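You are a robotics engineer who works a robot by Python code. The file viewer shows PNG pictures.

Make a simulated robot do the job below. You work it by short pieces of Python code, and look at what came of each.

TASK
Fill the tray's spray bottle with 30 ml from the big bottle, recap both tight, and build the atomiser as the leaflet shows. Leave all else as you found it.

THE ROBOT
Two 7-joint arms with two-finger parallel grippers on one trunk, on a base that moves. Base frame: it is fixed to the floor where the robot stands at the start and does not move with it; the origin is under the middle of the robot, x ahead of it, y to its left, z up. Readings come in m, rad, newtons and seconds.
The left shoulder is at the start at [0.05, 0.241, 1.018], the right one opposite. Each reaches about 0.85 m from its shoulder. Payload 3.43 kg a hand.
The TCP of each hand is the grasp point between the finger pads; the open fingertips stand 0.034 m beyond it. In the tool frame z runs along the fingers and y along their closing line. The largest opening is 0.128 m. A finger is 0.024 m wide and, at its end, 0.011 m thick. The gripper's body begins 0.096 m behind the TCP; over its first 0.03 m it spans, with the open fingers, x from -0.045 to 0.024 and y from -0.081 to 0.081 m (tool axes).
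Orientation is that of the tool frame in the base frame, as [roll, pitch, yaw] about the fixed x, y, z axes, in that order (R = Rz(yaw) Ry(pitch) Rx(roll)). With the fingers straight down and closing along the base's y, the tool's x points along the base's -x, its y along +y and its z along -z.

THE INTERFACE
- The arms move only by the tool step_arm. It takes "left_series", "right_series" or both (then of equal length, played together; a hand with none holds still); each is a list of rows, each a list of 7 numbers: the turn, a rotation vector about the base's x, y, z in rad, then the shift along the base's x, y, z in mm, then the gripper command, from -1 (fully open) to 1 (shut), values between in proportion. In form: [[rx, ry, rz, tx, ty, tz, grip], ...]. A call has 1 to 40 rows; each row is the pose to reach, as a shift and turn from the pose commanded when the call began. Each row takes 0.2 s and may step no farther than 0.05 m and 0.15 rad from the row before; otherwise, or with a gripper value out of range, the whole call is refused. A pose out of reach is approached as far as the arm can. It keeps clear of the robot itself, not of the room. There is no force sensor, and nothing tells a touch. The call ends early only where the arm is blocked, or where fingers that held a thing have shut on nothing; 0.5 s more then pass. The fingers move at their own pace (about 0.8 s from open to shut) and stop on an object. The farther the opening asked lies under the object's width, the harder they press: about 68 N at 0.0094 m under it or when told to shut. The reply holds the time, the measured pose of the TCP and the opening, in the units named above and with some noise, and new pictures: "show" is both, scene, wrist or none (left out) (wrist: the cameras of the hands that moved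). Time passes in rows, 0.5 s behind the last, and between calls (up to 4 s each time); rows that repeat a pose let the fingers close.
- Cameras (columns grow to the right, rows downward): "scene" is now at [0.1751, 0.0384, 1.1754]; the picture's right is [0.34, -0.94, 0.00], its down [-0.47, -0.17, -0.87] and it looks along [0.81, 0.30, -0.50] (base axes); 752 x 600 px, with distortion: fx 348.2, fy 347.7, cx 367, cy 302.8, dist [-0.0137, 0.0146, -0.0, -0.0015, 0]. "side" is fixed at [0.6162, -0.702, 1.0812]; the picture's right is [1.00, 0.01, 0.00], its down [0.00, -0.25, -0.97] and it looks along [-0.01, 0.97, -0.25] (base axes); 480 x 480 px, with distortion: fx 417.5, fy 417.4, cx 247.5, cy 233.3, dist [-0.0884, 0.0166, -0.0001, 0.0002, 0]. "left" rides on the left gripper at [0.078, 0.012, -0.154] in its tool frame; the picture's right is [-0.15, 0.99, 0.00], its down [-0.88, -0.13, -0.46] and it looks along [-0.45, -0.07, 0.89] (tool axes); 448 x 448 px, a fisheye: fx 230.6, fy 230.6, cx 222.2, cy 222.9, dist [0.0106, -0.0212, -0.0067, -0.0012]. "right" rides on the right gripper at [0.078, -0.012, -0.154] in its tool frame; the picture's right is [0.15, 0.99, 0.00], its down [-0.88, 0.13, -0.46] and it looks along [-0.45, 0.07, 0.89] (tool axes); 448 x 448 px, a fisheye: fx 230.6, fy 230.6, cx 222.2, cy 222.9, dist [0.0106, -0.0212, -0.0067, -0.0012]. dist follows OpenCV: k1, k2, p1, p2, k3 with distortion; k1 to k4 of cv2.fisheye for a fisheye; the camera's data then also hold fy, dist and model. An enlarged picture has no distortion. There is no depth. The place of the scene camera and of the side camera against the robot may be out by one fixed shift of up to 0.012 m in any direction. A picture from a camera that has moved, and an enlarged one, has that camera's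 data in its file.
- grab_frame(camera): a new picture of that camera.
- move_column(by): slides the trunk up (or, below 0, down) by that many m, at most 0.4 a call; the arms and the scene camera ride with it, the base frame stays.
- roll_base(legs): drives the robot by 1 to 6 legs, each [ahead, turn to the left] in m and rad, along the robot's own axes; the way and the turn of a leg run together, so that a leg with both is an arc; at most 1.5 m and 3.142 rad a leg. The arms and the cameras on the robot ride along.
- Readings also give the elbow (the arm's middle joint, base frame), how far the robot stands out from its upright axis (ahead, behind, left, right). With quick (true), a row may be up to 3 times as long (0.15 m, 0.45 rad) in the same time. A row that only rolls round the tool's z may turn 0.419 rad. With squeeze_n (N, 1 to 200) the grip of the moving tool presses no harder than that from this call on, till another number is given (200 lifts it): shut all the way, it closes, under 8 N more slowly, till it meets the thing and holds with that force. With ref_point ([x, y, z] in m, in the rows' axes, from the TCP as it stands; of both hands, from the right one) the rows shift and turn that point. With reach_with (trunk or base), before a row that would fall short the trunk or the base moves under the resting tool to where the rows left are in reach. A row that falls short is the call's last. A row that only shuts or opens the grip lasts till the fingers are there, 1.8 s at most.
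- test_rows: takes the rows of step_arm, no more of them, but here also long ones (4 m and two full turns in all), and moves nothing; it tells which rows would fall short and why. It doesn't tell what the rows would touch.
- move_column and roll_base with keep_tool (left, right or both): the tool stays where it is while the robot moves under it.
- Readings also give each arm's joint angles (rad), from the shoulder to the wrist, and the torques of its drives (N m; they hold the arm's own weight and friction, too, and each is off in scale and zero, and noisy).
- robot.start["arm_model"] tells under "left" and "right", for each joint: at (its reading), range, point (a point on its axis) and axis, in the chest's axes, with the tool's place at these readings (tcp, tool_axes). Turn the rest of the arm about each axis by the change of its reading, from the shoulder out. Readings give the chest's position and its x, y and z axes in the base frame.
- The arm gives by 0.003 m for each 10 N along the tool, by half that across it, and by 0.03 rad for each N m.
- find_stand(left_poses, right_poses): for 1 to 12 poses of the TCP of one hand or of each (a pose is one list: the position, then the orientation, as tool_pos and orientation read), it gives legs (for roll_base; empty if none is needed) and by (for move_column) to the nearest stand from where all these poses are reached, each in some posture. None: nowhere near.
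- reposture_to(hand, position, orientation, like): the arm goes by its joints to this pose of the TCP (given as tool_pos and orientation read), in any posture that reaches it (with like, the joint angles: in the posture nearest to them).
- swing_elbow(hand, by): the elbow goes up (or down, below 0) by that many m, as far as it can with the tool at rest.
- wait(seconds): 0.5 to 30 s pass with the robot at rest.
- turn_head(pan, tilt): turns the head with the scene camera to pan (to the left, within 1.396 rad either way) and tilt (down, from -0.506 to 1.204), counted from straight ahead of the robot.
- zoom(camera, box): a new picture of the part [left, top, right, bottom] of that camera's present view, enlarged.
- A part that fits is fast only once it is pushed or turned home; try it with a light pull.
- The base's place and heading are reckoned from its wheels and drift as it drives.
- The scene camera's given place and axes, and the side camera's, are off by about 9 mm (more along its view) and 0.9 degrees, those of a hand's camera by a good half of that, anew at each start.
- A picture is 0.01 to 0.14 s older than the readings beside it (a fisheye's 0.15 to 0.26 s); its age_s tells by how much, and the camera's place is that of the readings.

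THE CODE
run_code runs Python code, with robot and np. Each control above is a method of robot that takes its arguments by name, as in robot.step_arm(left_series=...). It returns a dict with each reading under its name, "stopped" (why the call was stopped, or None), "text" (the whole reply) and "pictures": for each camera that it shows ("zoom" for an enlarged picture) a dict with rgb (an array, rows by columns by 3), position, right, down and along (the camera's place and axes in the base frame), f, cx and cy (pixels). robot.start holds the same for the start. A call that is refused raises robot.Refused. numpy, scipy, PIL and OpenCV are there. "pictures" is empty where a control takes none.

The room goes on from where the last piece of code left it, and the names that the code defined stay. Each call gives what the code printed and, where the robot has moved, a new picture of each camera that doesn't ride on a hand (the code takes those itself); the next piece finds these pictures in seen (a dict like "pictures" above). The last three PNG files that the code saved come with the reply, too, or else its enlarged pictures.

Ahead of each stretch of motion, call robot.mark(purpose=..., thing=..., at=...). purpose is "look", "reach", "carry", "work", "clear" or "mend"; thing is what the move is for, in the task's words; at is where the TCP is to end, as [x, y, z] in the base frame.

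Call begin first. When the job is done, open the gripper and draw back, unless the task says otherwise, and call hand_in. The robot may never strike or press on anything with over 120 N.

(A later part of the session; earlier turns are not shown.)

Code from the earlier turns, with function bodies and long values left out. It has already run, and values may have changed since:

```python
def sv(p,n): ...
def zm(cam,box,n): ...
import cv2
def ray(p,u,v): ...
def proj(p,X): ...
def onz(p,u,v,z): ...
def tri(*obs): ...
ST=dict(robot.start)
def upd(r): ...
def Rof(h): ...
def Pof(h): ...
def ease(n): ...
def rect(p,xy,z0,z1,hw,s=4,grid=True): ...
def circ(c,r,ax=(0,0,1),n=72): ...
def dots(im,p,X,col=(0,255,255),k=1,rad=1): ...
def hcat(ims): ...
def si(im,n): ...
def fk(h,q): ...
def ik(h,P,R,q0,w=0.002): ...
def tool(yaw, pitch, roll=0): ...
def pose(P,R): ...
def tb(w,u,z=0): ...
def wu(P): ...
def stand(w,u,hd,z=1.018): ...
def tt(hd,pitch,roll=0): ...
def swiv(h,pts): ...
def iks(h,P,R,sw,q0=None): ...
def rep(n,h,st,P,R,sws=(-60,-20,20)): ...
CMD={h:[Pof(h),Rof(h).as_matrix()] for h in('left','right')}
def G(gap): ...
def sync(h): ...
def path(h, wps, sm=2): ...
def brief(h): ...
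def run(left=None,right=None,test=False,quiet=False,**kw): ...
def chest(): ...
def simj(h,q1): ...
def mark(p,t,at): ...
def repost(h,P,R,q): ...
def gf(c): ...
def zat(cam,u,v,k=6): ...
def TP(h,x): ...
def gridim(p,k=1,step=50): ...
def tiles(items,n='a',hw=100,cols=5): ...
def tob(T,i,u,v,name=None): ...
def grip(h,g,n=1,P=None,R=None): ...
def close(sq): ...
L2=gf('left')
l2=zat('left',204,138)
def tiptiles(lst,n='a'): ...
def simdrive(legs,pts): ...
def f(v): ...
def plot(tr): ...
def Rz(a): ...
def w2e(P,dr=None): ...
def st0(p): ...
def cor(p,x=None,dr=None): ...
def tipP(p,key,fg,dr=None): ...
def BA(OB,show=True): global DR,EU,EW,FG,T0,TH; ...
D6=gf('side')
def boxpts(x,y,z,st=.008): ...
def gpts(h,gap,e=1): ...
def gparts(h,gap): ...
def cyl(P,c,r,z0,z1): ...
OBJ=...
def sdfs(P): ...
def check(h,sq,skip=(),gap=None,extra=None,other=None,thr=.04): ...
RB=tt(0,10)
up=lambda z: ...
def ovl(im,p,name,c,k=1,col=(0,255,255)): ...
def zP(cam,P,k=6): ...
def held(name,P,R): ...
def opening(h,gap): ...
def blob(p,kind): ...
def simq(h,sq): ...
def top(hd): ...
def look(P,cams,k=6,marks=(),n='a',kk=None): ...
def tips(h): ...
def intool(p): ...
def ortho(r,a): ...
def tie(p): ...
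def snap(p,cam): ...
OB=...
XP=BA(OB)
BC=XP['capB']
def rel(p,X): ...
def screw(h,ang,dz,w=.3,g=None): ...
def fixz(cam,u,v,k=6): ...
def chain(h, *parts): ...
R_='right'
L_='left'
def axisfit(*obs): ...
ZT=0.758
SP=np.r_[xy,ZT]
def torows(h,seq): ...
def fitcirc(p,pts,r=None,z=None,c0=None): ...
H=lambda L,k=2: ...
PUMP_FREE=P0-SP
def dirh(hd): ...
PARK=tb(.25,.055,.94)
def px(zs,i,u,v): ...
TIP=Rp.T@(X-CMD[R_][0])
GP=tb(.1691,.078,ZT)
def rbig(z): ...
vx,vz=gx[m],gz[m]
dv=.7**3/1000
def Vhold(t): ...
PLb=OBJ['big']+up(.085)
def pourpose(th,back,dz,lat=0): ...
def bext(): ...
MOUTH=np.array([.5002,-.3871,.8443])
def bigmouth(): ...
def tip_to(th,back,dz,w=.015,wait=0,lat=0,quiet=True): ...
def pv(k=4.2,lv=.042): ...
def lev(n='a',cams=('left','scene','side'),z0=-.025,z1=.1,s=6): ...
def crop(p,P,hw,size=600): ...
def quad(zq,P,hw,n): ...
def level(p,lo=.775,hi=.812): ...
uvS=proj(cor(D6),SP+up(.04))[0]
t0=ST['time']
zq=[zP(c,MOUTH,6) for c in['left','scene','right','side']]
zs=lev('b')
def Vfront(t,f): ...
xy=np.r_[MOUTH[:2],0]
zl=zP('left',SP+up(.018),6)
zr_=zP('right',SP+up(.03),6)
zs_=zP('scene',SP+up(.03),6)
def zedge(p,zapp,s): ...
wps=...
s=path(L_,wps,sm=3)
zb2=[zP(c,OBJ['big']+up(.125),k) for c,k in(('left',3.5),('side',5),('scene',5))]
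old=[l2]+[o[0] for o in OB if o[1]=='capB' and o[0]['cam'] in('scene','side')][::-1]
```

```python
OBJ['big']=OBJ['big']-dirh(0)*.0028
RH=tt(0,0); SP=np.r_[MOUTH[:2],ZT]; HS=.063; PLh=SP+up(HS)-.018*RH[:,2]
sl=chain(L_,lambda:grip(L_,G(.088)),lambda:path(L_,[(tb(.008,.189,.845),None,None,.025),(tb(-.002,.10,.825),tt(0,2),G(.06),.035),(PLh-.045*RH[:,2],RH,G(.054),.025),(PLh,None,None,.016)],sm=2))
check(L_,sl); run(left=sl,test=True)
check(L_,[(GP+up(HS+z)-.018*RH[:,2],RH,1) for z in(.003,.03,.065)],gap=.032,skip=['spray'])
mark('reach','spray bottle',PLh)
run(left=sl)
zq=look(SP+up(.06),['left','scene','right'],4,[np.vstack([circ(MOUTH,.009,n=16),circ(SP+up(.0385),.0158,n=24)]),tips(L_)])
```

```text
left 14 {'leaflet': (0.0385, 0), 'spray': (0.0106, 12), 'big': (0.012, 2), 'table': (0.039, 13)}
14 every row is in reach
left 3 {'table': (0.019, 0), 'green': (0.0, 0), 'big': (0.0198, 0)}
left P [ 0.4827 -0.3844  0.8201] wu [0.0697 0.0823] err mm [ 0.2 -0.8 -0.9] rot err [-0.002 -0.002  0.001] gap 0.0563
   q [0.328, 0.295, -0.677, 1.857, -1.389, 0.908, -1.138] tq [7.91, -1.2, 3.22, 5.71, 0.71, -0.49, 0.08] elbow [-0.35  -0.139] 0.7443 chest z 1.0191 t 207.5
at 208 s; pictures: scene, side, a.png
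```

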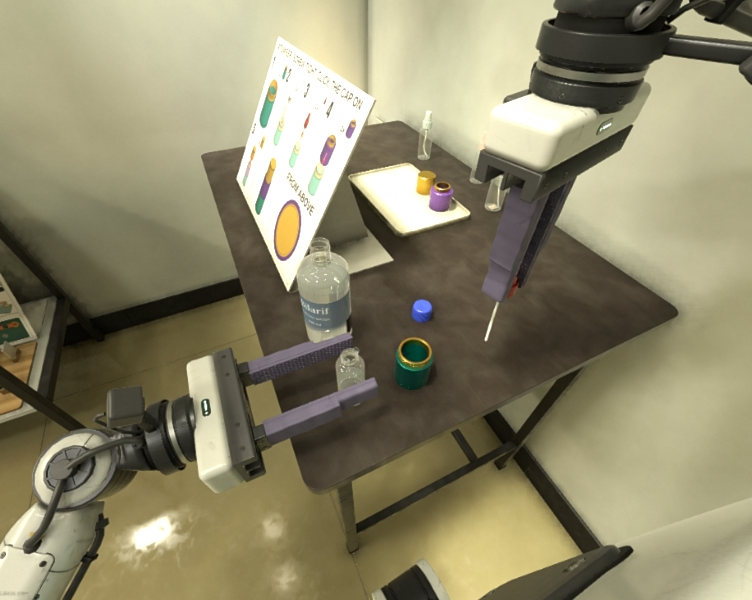

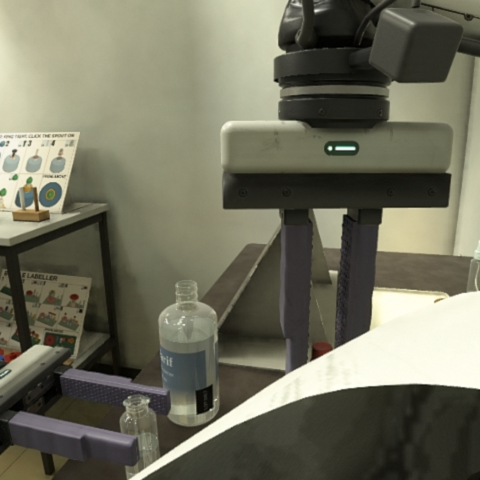

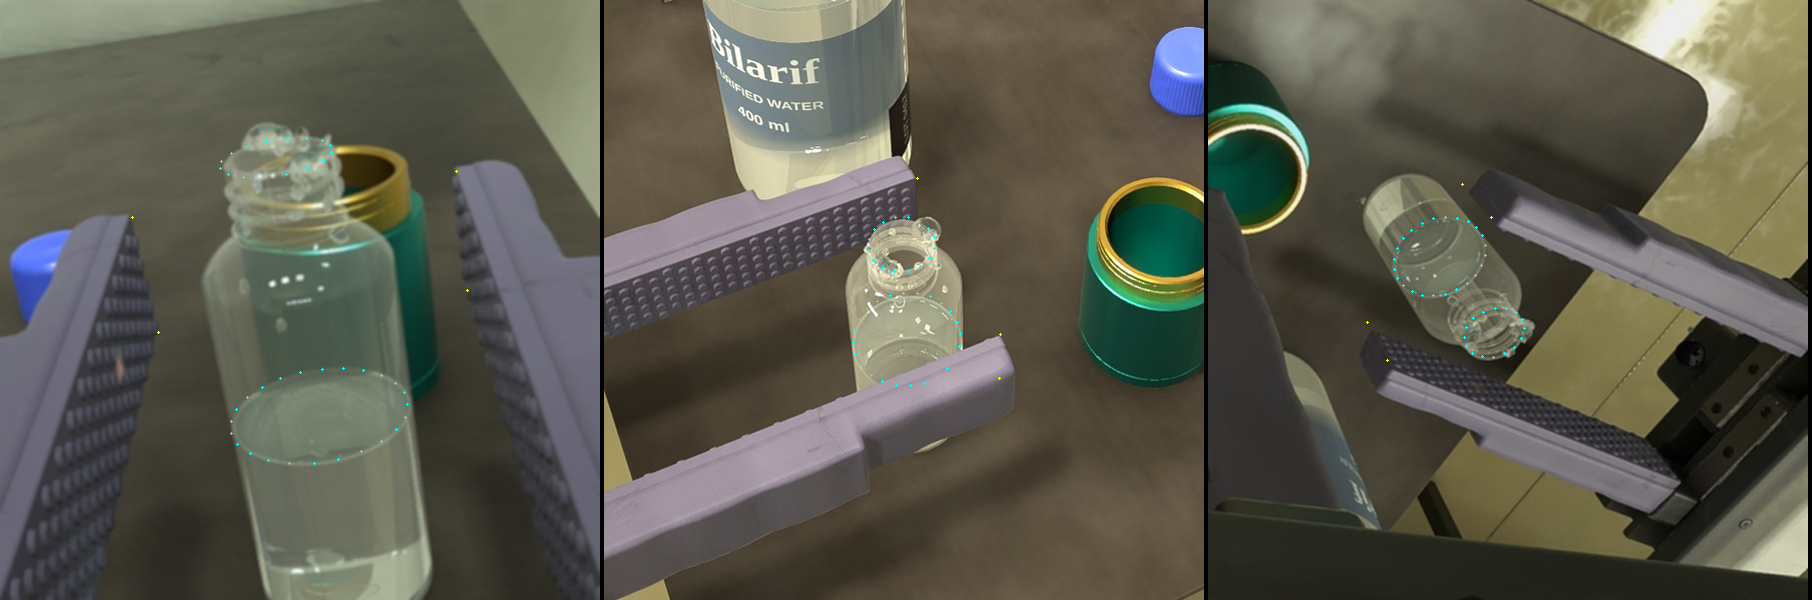

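```python
run(left=grip(L_,1.),quiet=True)
PG=GP+up(HS)-.018*RH[:,2]
s=path(L_,[(PLh+up(.055),None,None,.018),(PLh+up(.068)+.02*RH[:,2],None,None,.018),(PG+up(.068),None,None,.016),(PG+up(.0595),None,None,.006)],sm=2.5)
check(L_,s[1:],gap=.032,skip=['spray'],extra=held('spray',PLh,RH))
mark('carry','spray bottle',PG+up(.004))
run(left=s); upd(robot.wait(seconds=.5))
cb=CMD[L_][0]+.018*RH[:,2]-up(HS)
zq=look(GP+up(.06),['left','scene','right'],6,[circ(GP+up(.0533),.0196,n=30),circ(cb+up(.002),.016,n=24)])
si(hcat([rect(cor(p),GP,ZT+.02,ZT+.10,.03,9) for p in zq[:2]]),'b')
```

```text
left 12 {'table': (0.0134, 0), 'green': (0.0055, 11), 'big': (0.0198, 10)}
left P [ 0.5611 -0.4048  0.8805] wu [0.1506 0.0777] err mm [-0.5 -0.2 -0. ] rot err [-0.002 -0.002  0.001] gap 0.0322
   q [0.49, 0.122, -0.826, 1.857, -1.639, 0.789, -0.834] tq [8.75, -4.02, 3.44, 5.13, 0.64, -0.85, 0.03] elbow [-0.298 -0.091] 0.7508 chest z 1.0193 t 212.5
at 213 s; pictures: scene, side, a.png, b.png
```

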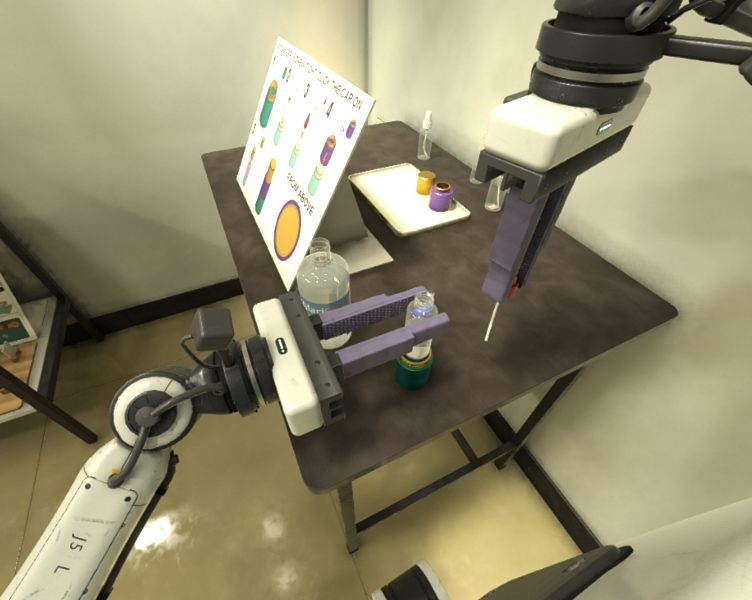

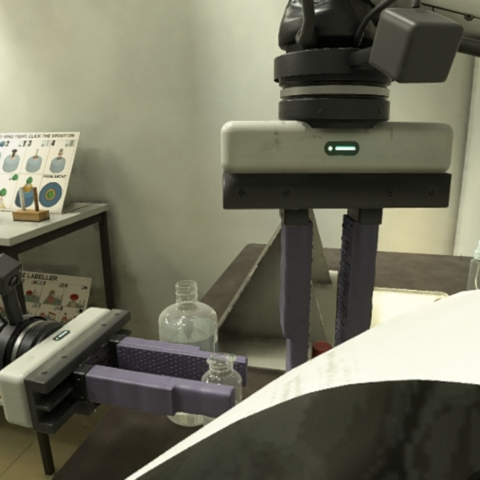

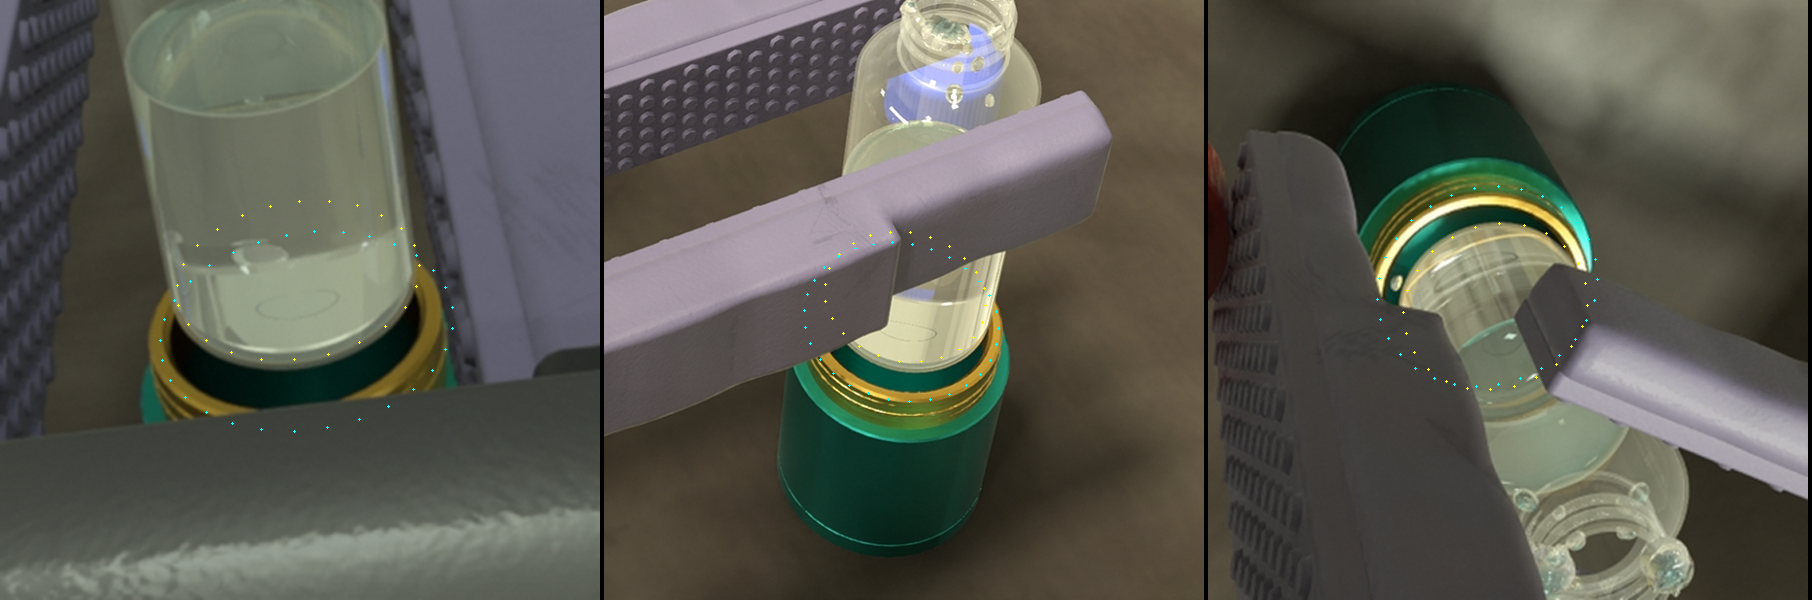

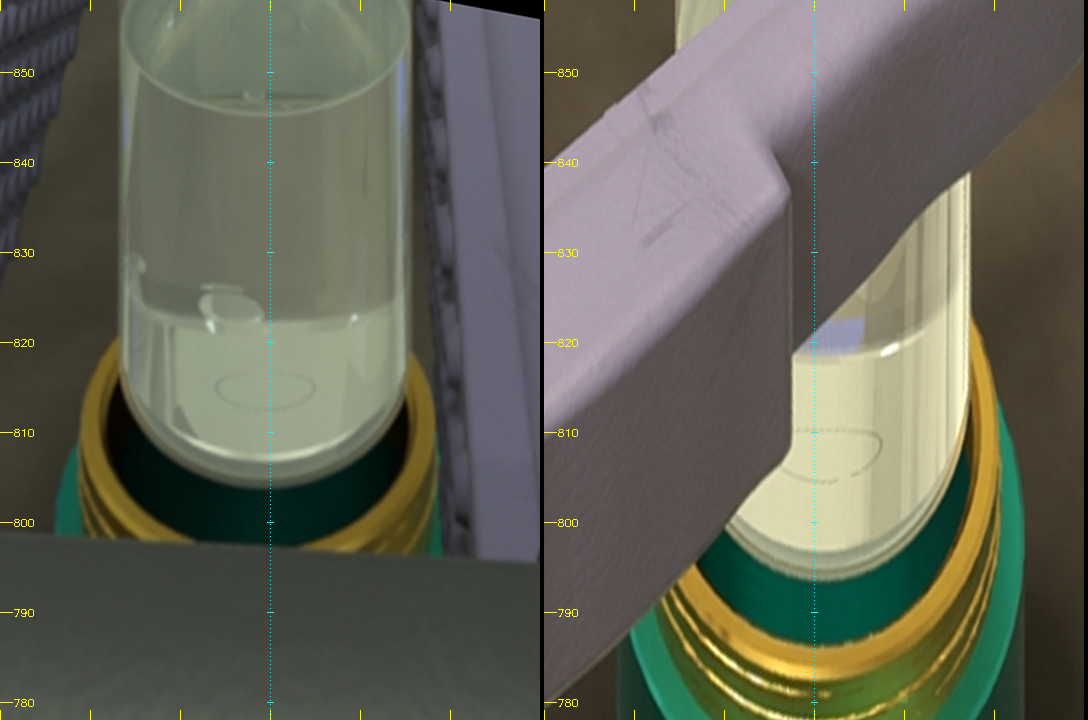

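```python
PG=PG+dirh(0)*.0003+dirh(90)*.0009
run(left=path(L_,[(PG+up(.056),None,None,.003),(PG+up(.047),None,None,.004)],sm=1.5))
if Pof(L_)[2]-CMD[L_][0][2]<.0025 and ST['left_joint torques'][5]<-.2:
    run(left=path(L_,[(PG+up(.012),None,None,.009),(PG+up(.0055),None,None,.003)],sm=2))
zq=look(GP+up(.055),['left','scene','right'],5,[circ(GP+up(.0533),.0196,n=30),tips(L_)])
```

```text
left P [ 0.5615 -0.4036  0.8681] wu [0.1508 0.0789] err mm [-0.6  0.2  0.1] rot err [-0.004 -0.002  0.001] gap 0.0322
   q [0.469, 0.126, -0.827, 1.838, -1.616, 0.787, -0.885] tq [9.57, -3.76, 3.37, 5.71, 0.55, -0.7, 0.09] elbow [-0.299 -0.102] 0.7502 chest z 1.0193 t 214.5
left P [ 0.563  -0.4046  0.8278] wu [0.1524 0.0782] err mm [ 0.9 -0.8  1.3] rot err [-0.001 -0.001 -0.   ] gap 0.0322
   q [0.405, 0.129, -0.831, 1.763, -1.545, 0.784, -1.054] tq [8.33, -4.08, 3.2, 5.61, 0.76, -0.57, 0.01] elbow [-0.297 -0.116] 0.7391 chest z 1.0193 t 216.3
at 216 s; pictures: scene, side, a.png
```

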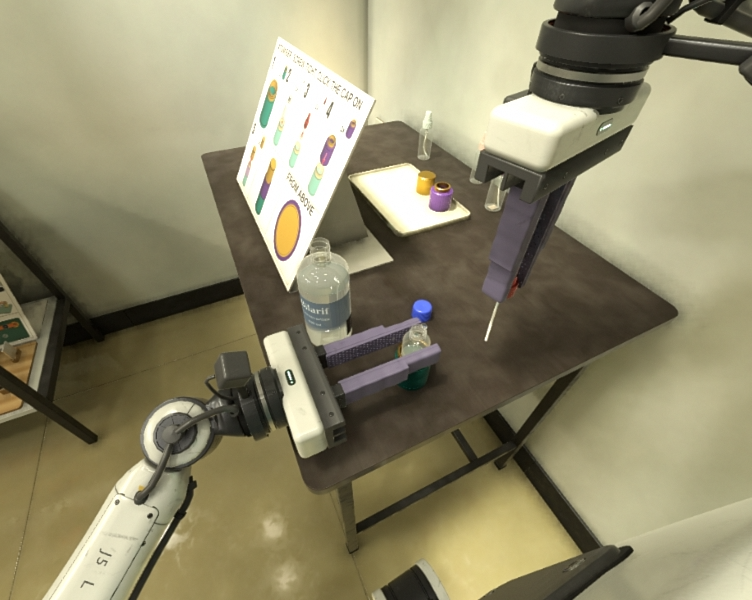

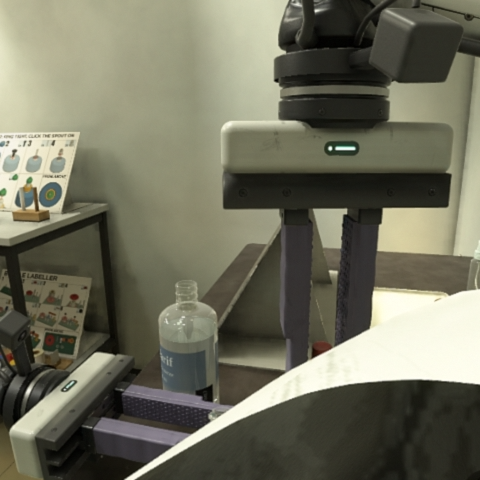

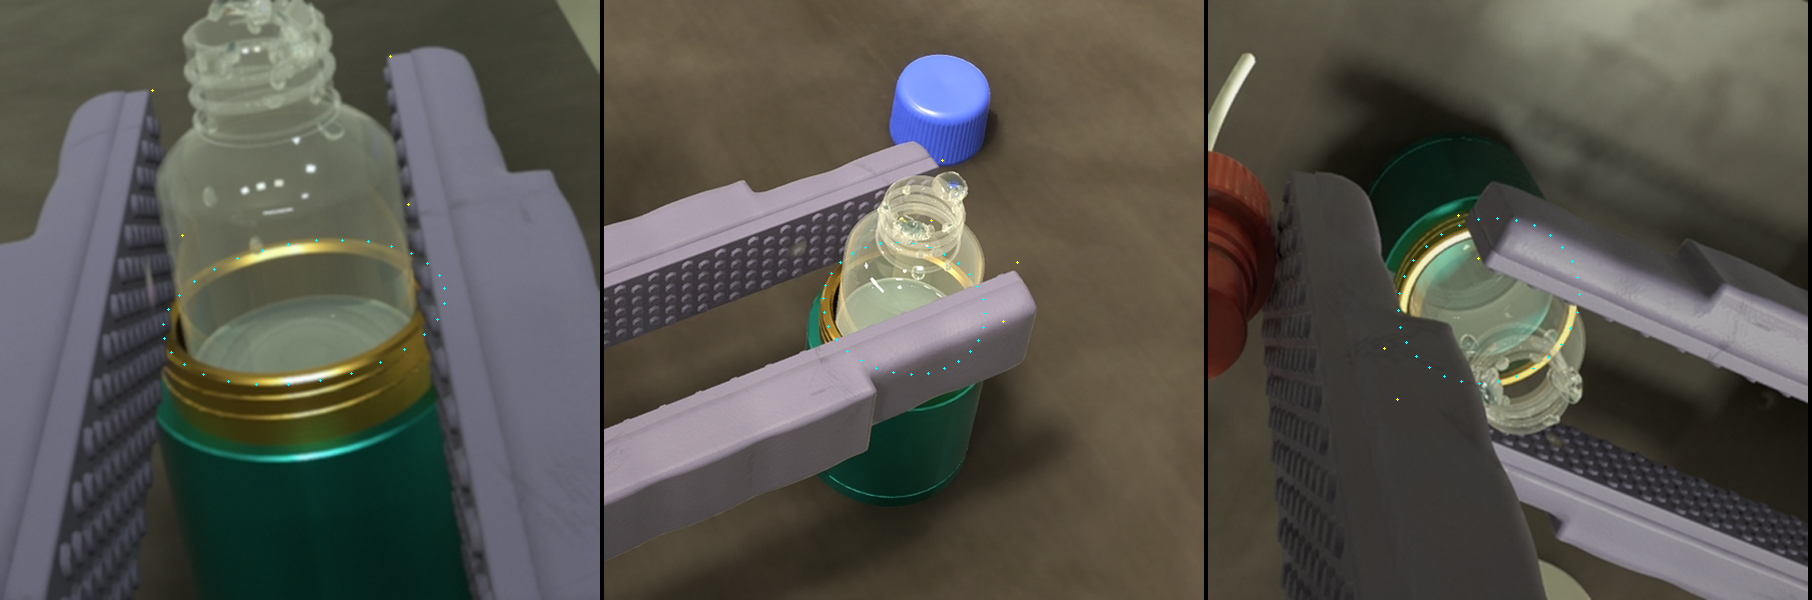

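```python
uvr=proj(cor(gf('left')),GP+up(.05))[0]
def ringy():
    p=zat('left',*uvr,6); g=p['rgb'][:,210:250].astype(float).mean(1); y=g[:,0]-g[:,2]; i=np.where(y>35)[0].max(); return p,i
p0,y0=ringy(); print(y0)
mark('work','spray bottle',PG+up(.002))
for dz in(.0035,.0015):
    run(left=[(PG+up(dz),RH,1.)]); p,y=ringy(); print(dz,y,(y0-y)/7.2/.83)
    if ST['left_joint torques'][5]>1.2: break
si(hcat([p0['rgb'],p['rgb']]),'a')
```

```text
318
left P [ 0.5611 -0.4039  0.8269] wu [0.1504 0.0786] err mm [-1.  -0.1  2.4] rot err [-0.002 -0.004 -0.001] gap 0.0322
   q [0.401, 0.129, -0.829, 1.759, -1.536, 0.785, -1.066] tq [8.14, -2.55, 3.01, 4.96, 0.47, -0.33, 0.02] elbow [-0.298 -0.116] 0.7387 chest z 1.0193 t 216.8
0.0035 309 1.5060240963855422
left P [ 0.5609 -0.4039  0.8268] wu [0.1502 0.0785] err mm [-1.2 -0.1  4.3] rot err [-0.002 -0.009  0.004] gap 0.0322
   q [0.4, 0.129, -0.827, 1.758, -1.532, 0.785, -1.072] tq [6.67, -1.94, 2.14, 3.1, -0.15, 0.02, -0.03] elbow [-0.296 -0.117] 0.7388 chest z 1.0194 t 217.2
0.0015 305 2.175368139223561
at 217 s; pictures: scene, side, a.png
```

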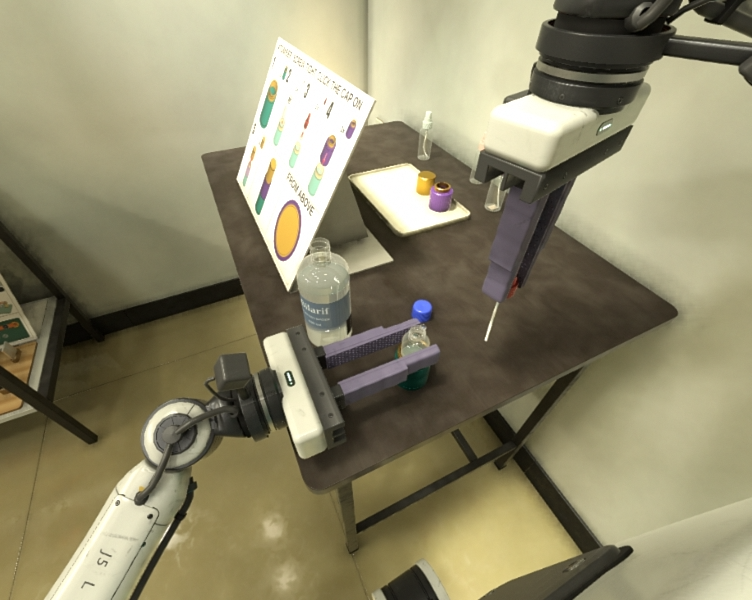

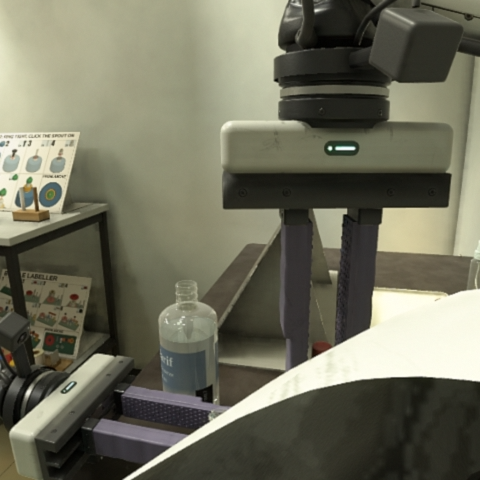

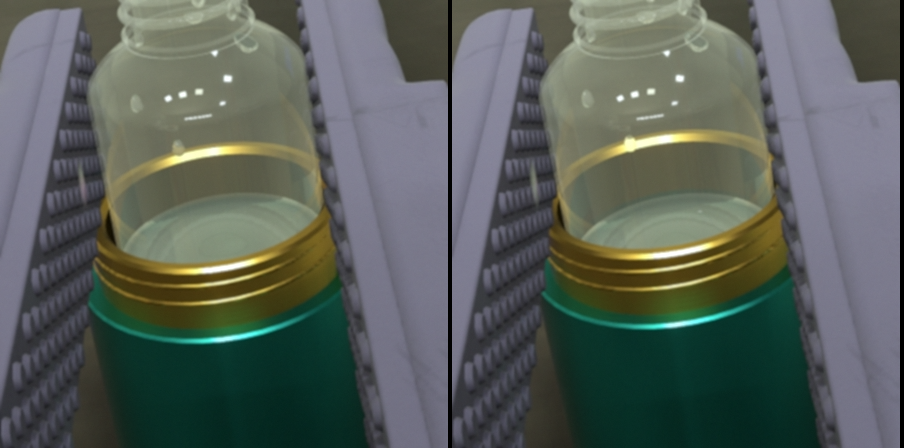

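```python
AX=PG+.018*RH[:,2]-up(HS)+[-.0005,0,0]; AX[2]=ZT; OBJ['spray']=AX+up(.004); OBJ['green']=AX.copy()
M2=AX+up(.0903); Rp2=top(314); off=Rp2@TIP
Ph=M2+up(.007)-off
sr=path(R_,[(PARK+up(.025)-dirh(0)*.015,top(293),None,.02),(Ph+up(.01),Rp2,None,.025),(Ph,None,None,.006)],sm=2.5)
check(R_,sr,gap=.0224,extra=TIP[None]); run(right=sr,test=True)
mark('carry','spray bottle pump',Ph)
run(right=sr,left=[(PG+up(.003),RH,1.)]); upd(robot.wait(seconds=.5))
zq=look(M2+up(.004),['left','scene','right'],6,[circ(M2,.009,n=16),[Ph+off]])
```

```text
right 9 {'spray': (0.0063, 8), 'otherhand': (0.0263, 8)}
9 every row is in reach
left P [ 0.5613 -0.404   0.8269] wu [0.1506 0.0785] err mm [-0.8 -0.2  2.9] rot err [-0.002 -0.004  0.002] gap 0.0322
   q [0.401, 0.129, -0.829, 1.759, -1.538, 0.784, -1.065] tq [7.49, -2.49, 2.42, 4.42, 0.29, -0.15, 0.01] elbow [-0.298 -0.118] 0.7352 chest z 1.0193 t 219.3
right P [ 0.5828 -0.3969  0.9626] wu [0.1703 0.0897] err mm [-0.8 -1.2  0.4] rot err [ 0.    -0.004 -0.007] gap 0.0224
   q [1.943, 0.89, -1.388, 2.007, -1.143, 1.887, -2.637] tq [13.16, -2.32, 3.9, -1.04, -0.18, -0.02, -0.02] elbow [ 0.433 -0.012] 1.099 chest z 1.0193 t 219.3
at 220 s; pictures: scene, side, a.png
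```

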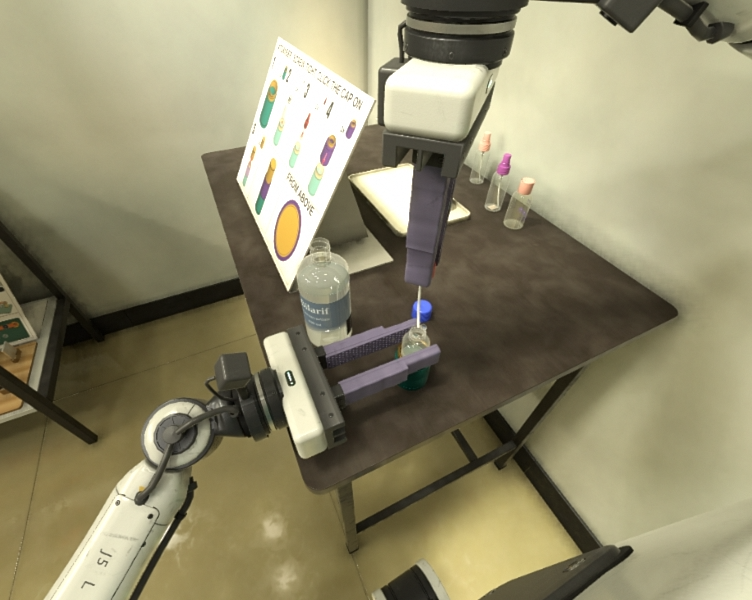

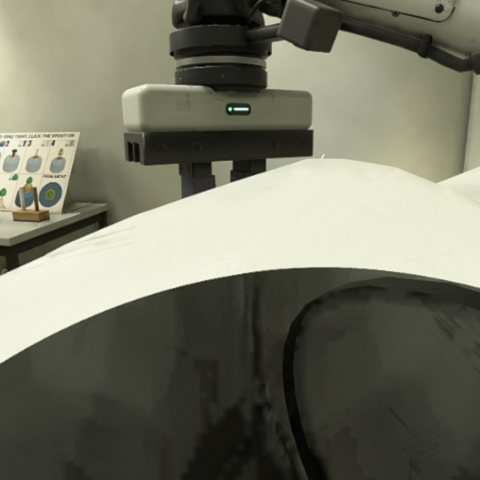

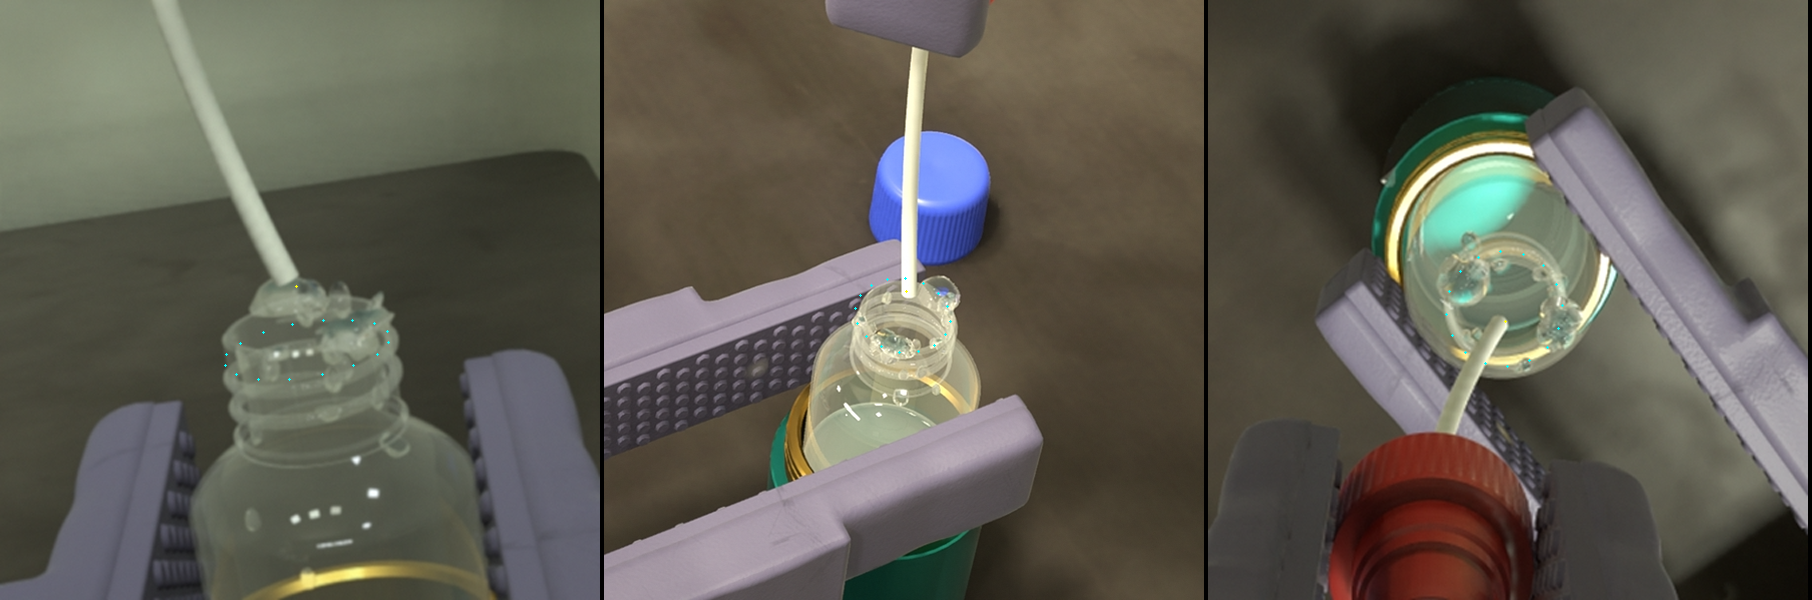

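```python
A2=AX-dirh(90)*.0005; A2[2]=0; o2=off.copy(); o2[2]=0; o2/=np.linalg.norm(o2)
z0=ZT+.004+PUMP_FREE[2]
sr=path(R_,[(A2+up(z0+.066)-o2*.011,None,None,.008),(A2+up(z0+.047)-o2*.006,None,None,.012),(A2+up(z0+.033)-o2*.0025,None,None,.012),(A2+up(z0+.02)-o2*.0004,None,None,.012),(A2+up(.8895),None,None,.007)],sm=1.5)
mark('carry','spray bottle pump',A2+up(.88))
run(right=sr); upd(robot.wait(seconds=.5)); brief(L_)
zq=look(M2+up(.004),['left','scene','right'],6,[circ(M2,.009,n=16)])
si(hcat([rect(cor(p),A2,.81,.885,.025,9) for p in zq]),'b')
```

```text
right P [ 0.5783 -0.4083  0.8906] wu [0.1682 0.0776] err mm [-0.9 -0.5  1.1] rot err [-0.006 -0.001  0.005] gap 0.0224
   q [1.824, 0.956, -1.468, 2.168, -1.267, 1.745, -2.608] tq [12.53, -0.65, 3.76, -0.82, -0.17, -0.08, -0.09] elbow [ 0.448 -0.017] 1.0694 chest z 1.0198 t 222.2
left P [ 0.5613 -0.404   0.8269] wu [0.1506 0.0785] err mm [-0.8 -0.2  2.9] rot err [-0.002 -0.004  0.001] gap 0.0322
   q [0.401, 0.129, -0.829, 1.758, -1.538, 0.784, -1.066] tq [7.76, -2.27, 2.37, 4.41, 0.2, -0.13, 0.02] elbow [-0.298 -0.116] 0.7379 chest z 1.0198 t 222.8
at 223 s; pictures: scene, side, a.png, b.png
```

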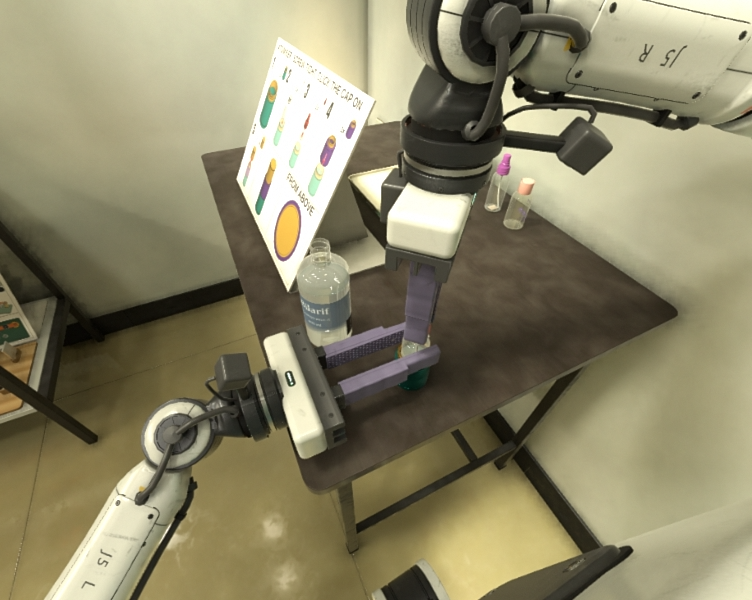

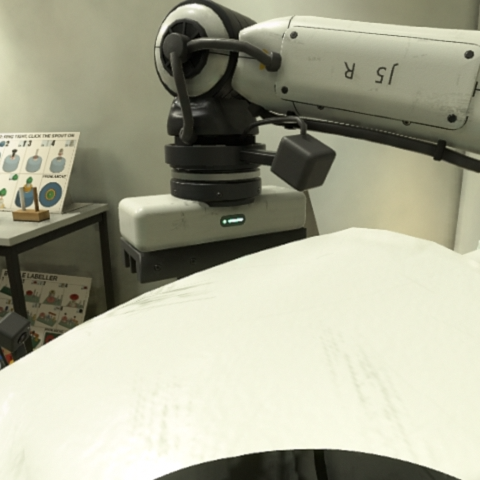

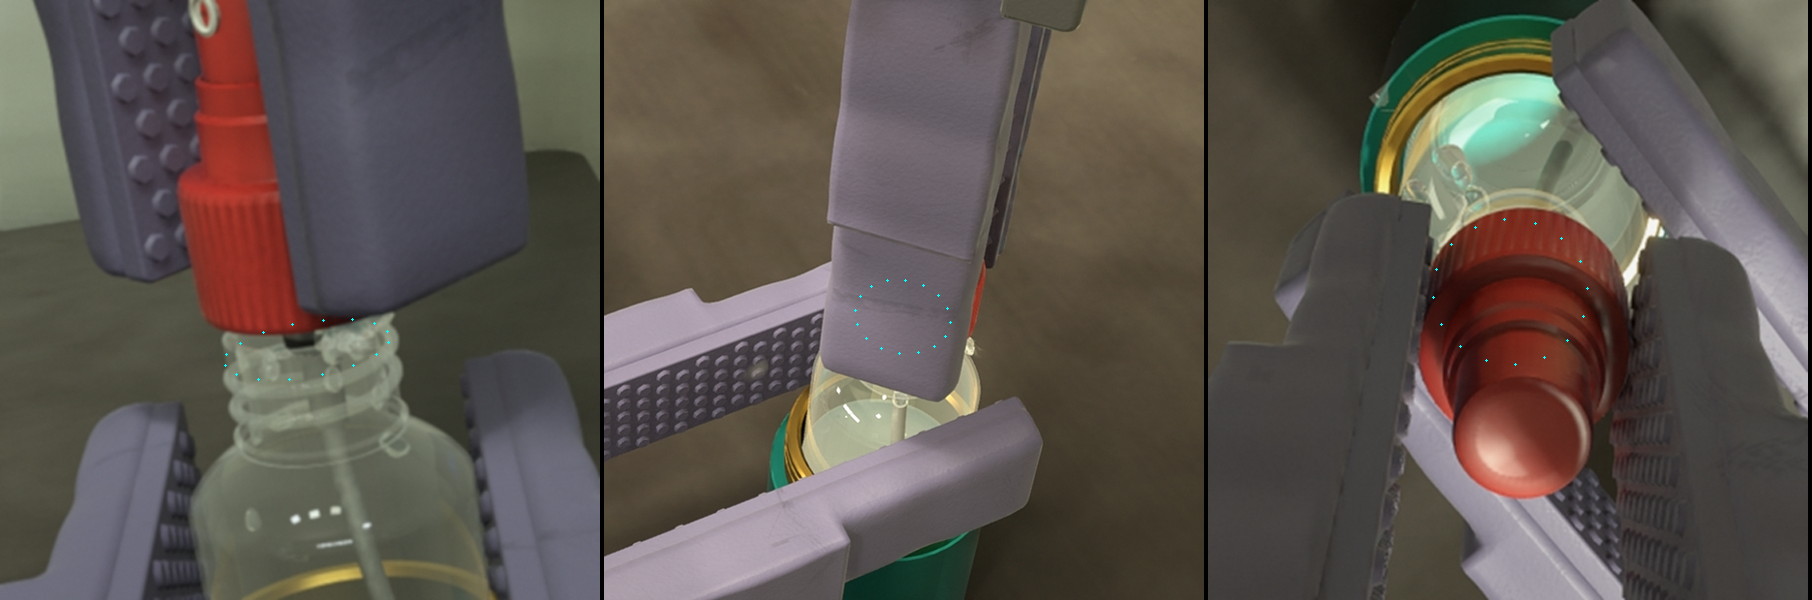

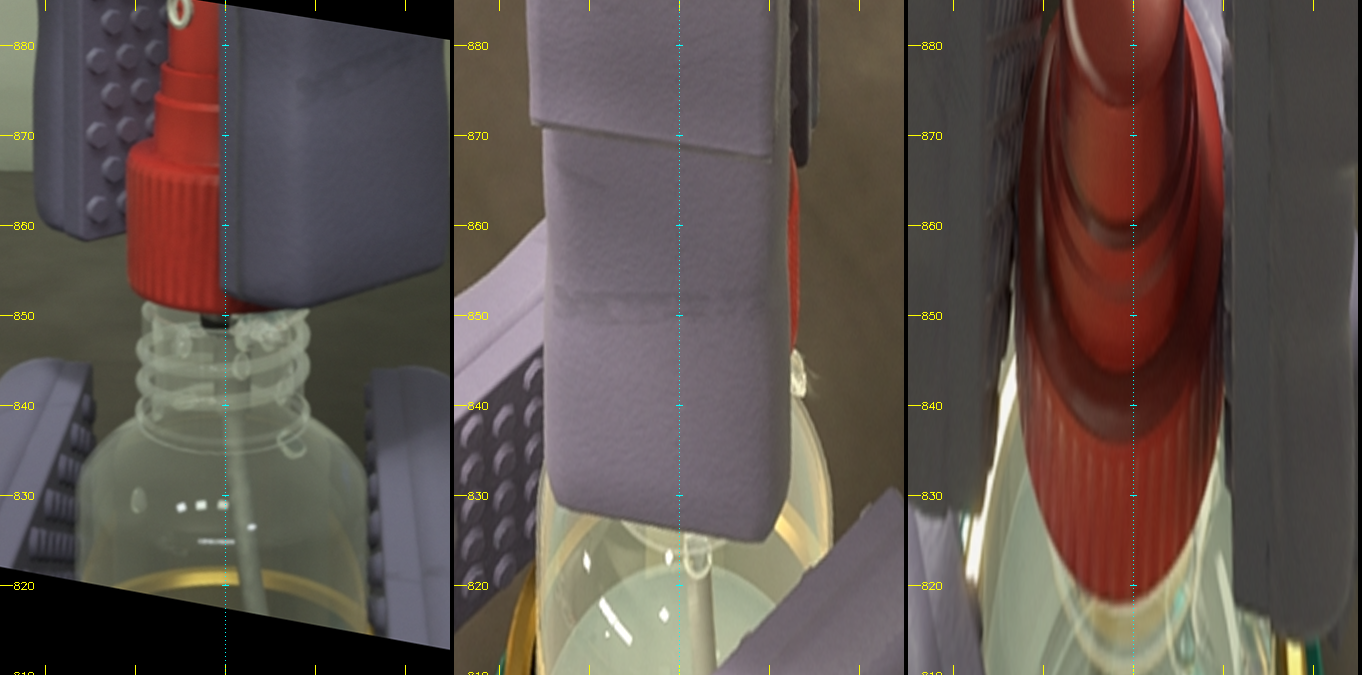

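```python
A2=A2-dirh(0)*.0006+dirh(90)*.0007
mark('work','spray bottle pump',A2+up(.873))
run(right=path(R_,[(A2+up(.887),None,None,.003),(A2+up(.8762),None,None,.004)],sm=1.5)); brief(L_)
uvp=proj(cor(gf('left')),M2-up(.003))[0]; a=zat('left',*uvp,6); si(gridim(a,2),'a')
```

```text
right P [ 0.5783 -0.4076  0.8807] wu [0.168  0.0783] err mm [-0.4 -0.6  4.5] rot err [-0.001 -0.001  0.003] gap 0.0224
   q [1.799, 0.958, -1.477, 2.178, -1.299, 1.726, -2.608] tq [8.97, -1.43, 2.28, -0.42, -0.39, -0.7, -0.04] elbow [ 0.45  -0.017] 1.0673 chest z 1.02 t 224.1
left P [ 0.561  -0.4037  0.8267] wu [0.1503 0.0787] err mm [-1.1  0.1  2.7] rot err [-0.003 -0.004  0.001] gap 0.0322
   q [0.4, 0.129, -0.829, 1.756, -1.534, 0.784, -1.07] tq [7.22, -3.04, 1.98, 4.8, 0.45, 0.12, -0.08] elbow [-0.298 -0.114] 0.7391 chest z 1.02 t 224.1
at 224 s; pictures: scene, side, a.png
```

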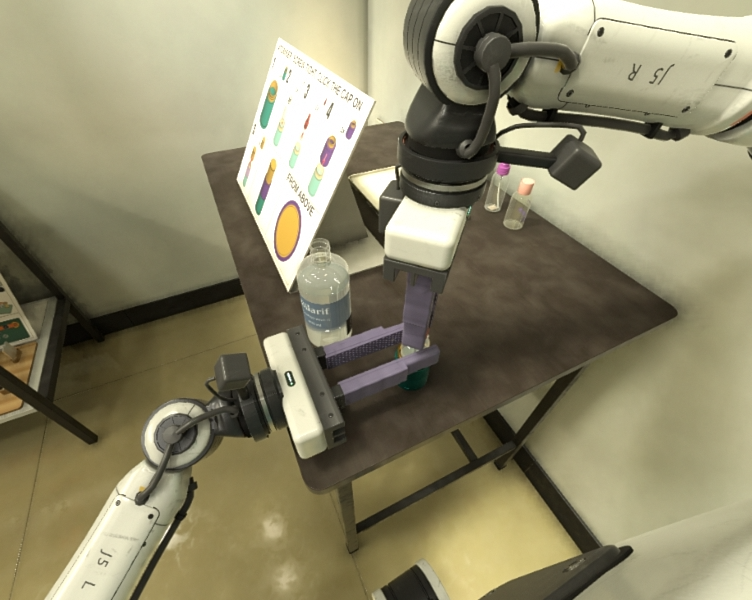

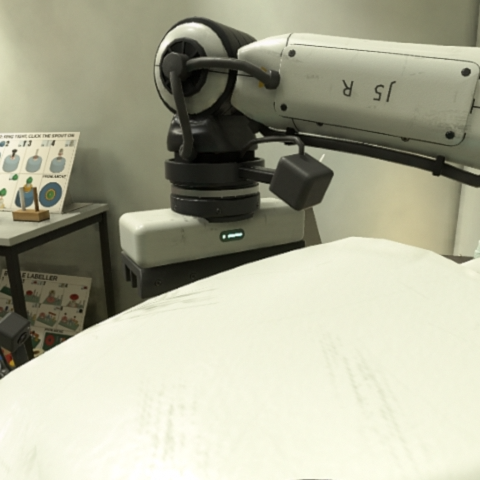

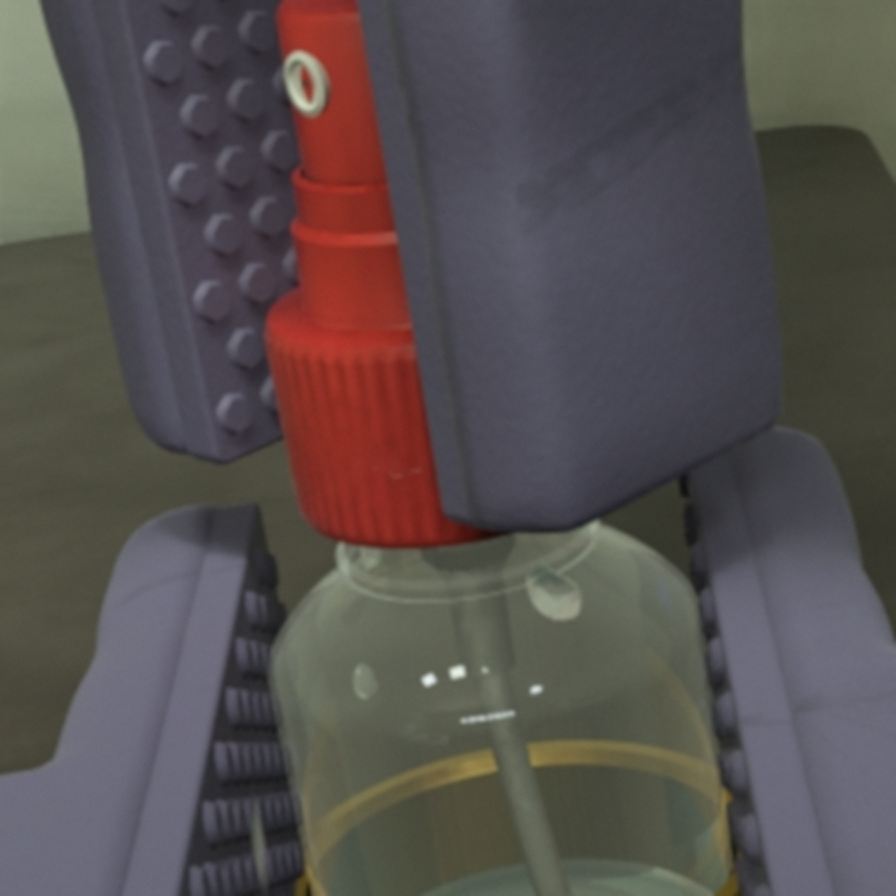

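```python
run(right=screw(R_,-5.2,-.001)); brief(L_)
b=zat('left',*uvp,6); si(hcat([gridim(a,2),gridim(b,2)]),'a')
```

```text
right P [ 0.58   -0.4077  0.8772] wu [0.1697 0.0785] err mm [ 1.3 -0.7  2. ] rot err [ 0.003 -0.003  0.003] gap 0.0224
   q [2.138, 0.942, -1.869, 2.185, -1.21, 1.525, 2.531] tq [11.05, -3.35, 3.02, -1.27, -0.36, -0.25, 0.01] elbow [ 0.449 -0.036] 1.1184 chest z 1.0197 t 228.5
left P [ 0.5612 -0.4041  0.8268] wu [0.1506 0.0784] err mm [-0.9 -0.3  2.8] rot err [-0.001 -0.002  0.001] gap 0.0322
   q [0.401, 0.129, -0.831, 1.758, -1.539, 0.784, -1.065] tq [7.77, -2.77, 1.33, 4.72, 0.21, 0.19, 0.08] elbow [-0.299 -0.117] 0.7412 chest z 1.0197 t 228.5
at 229 s; pictures: scene, side, a.png
```

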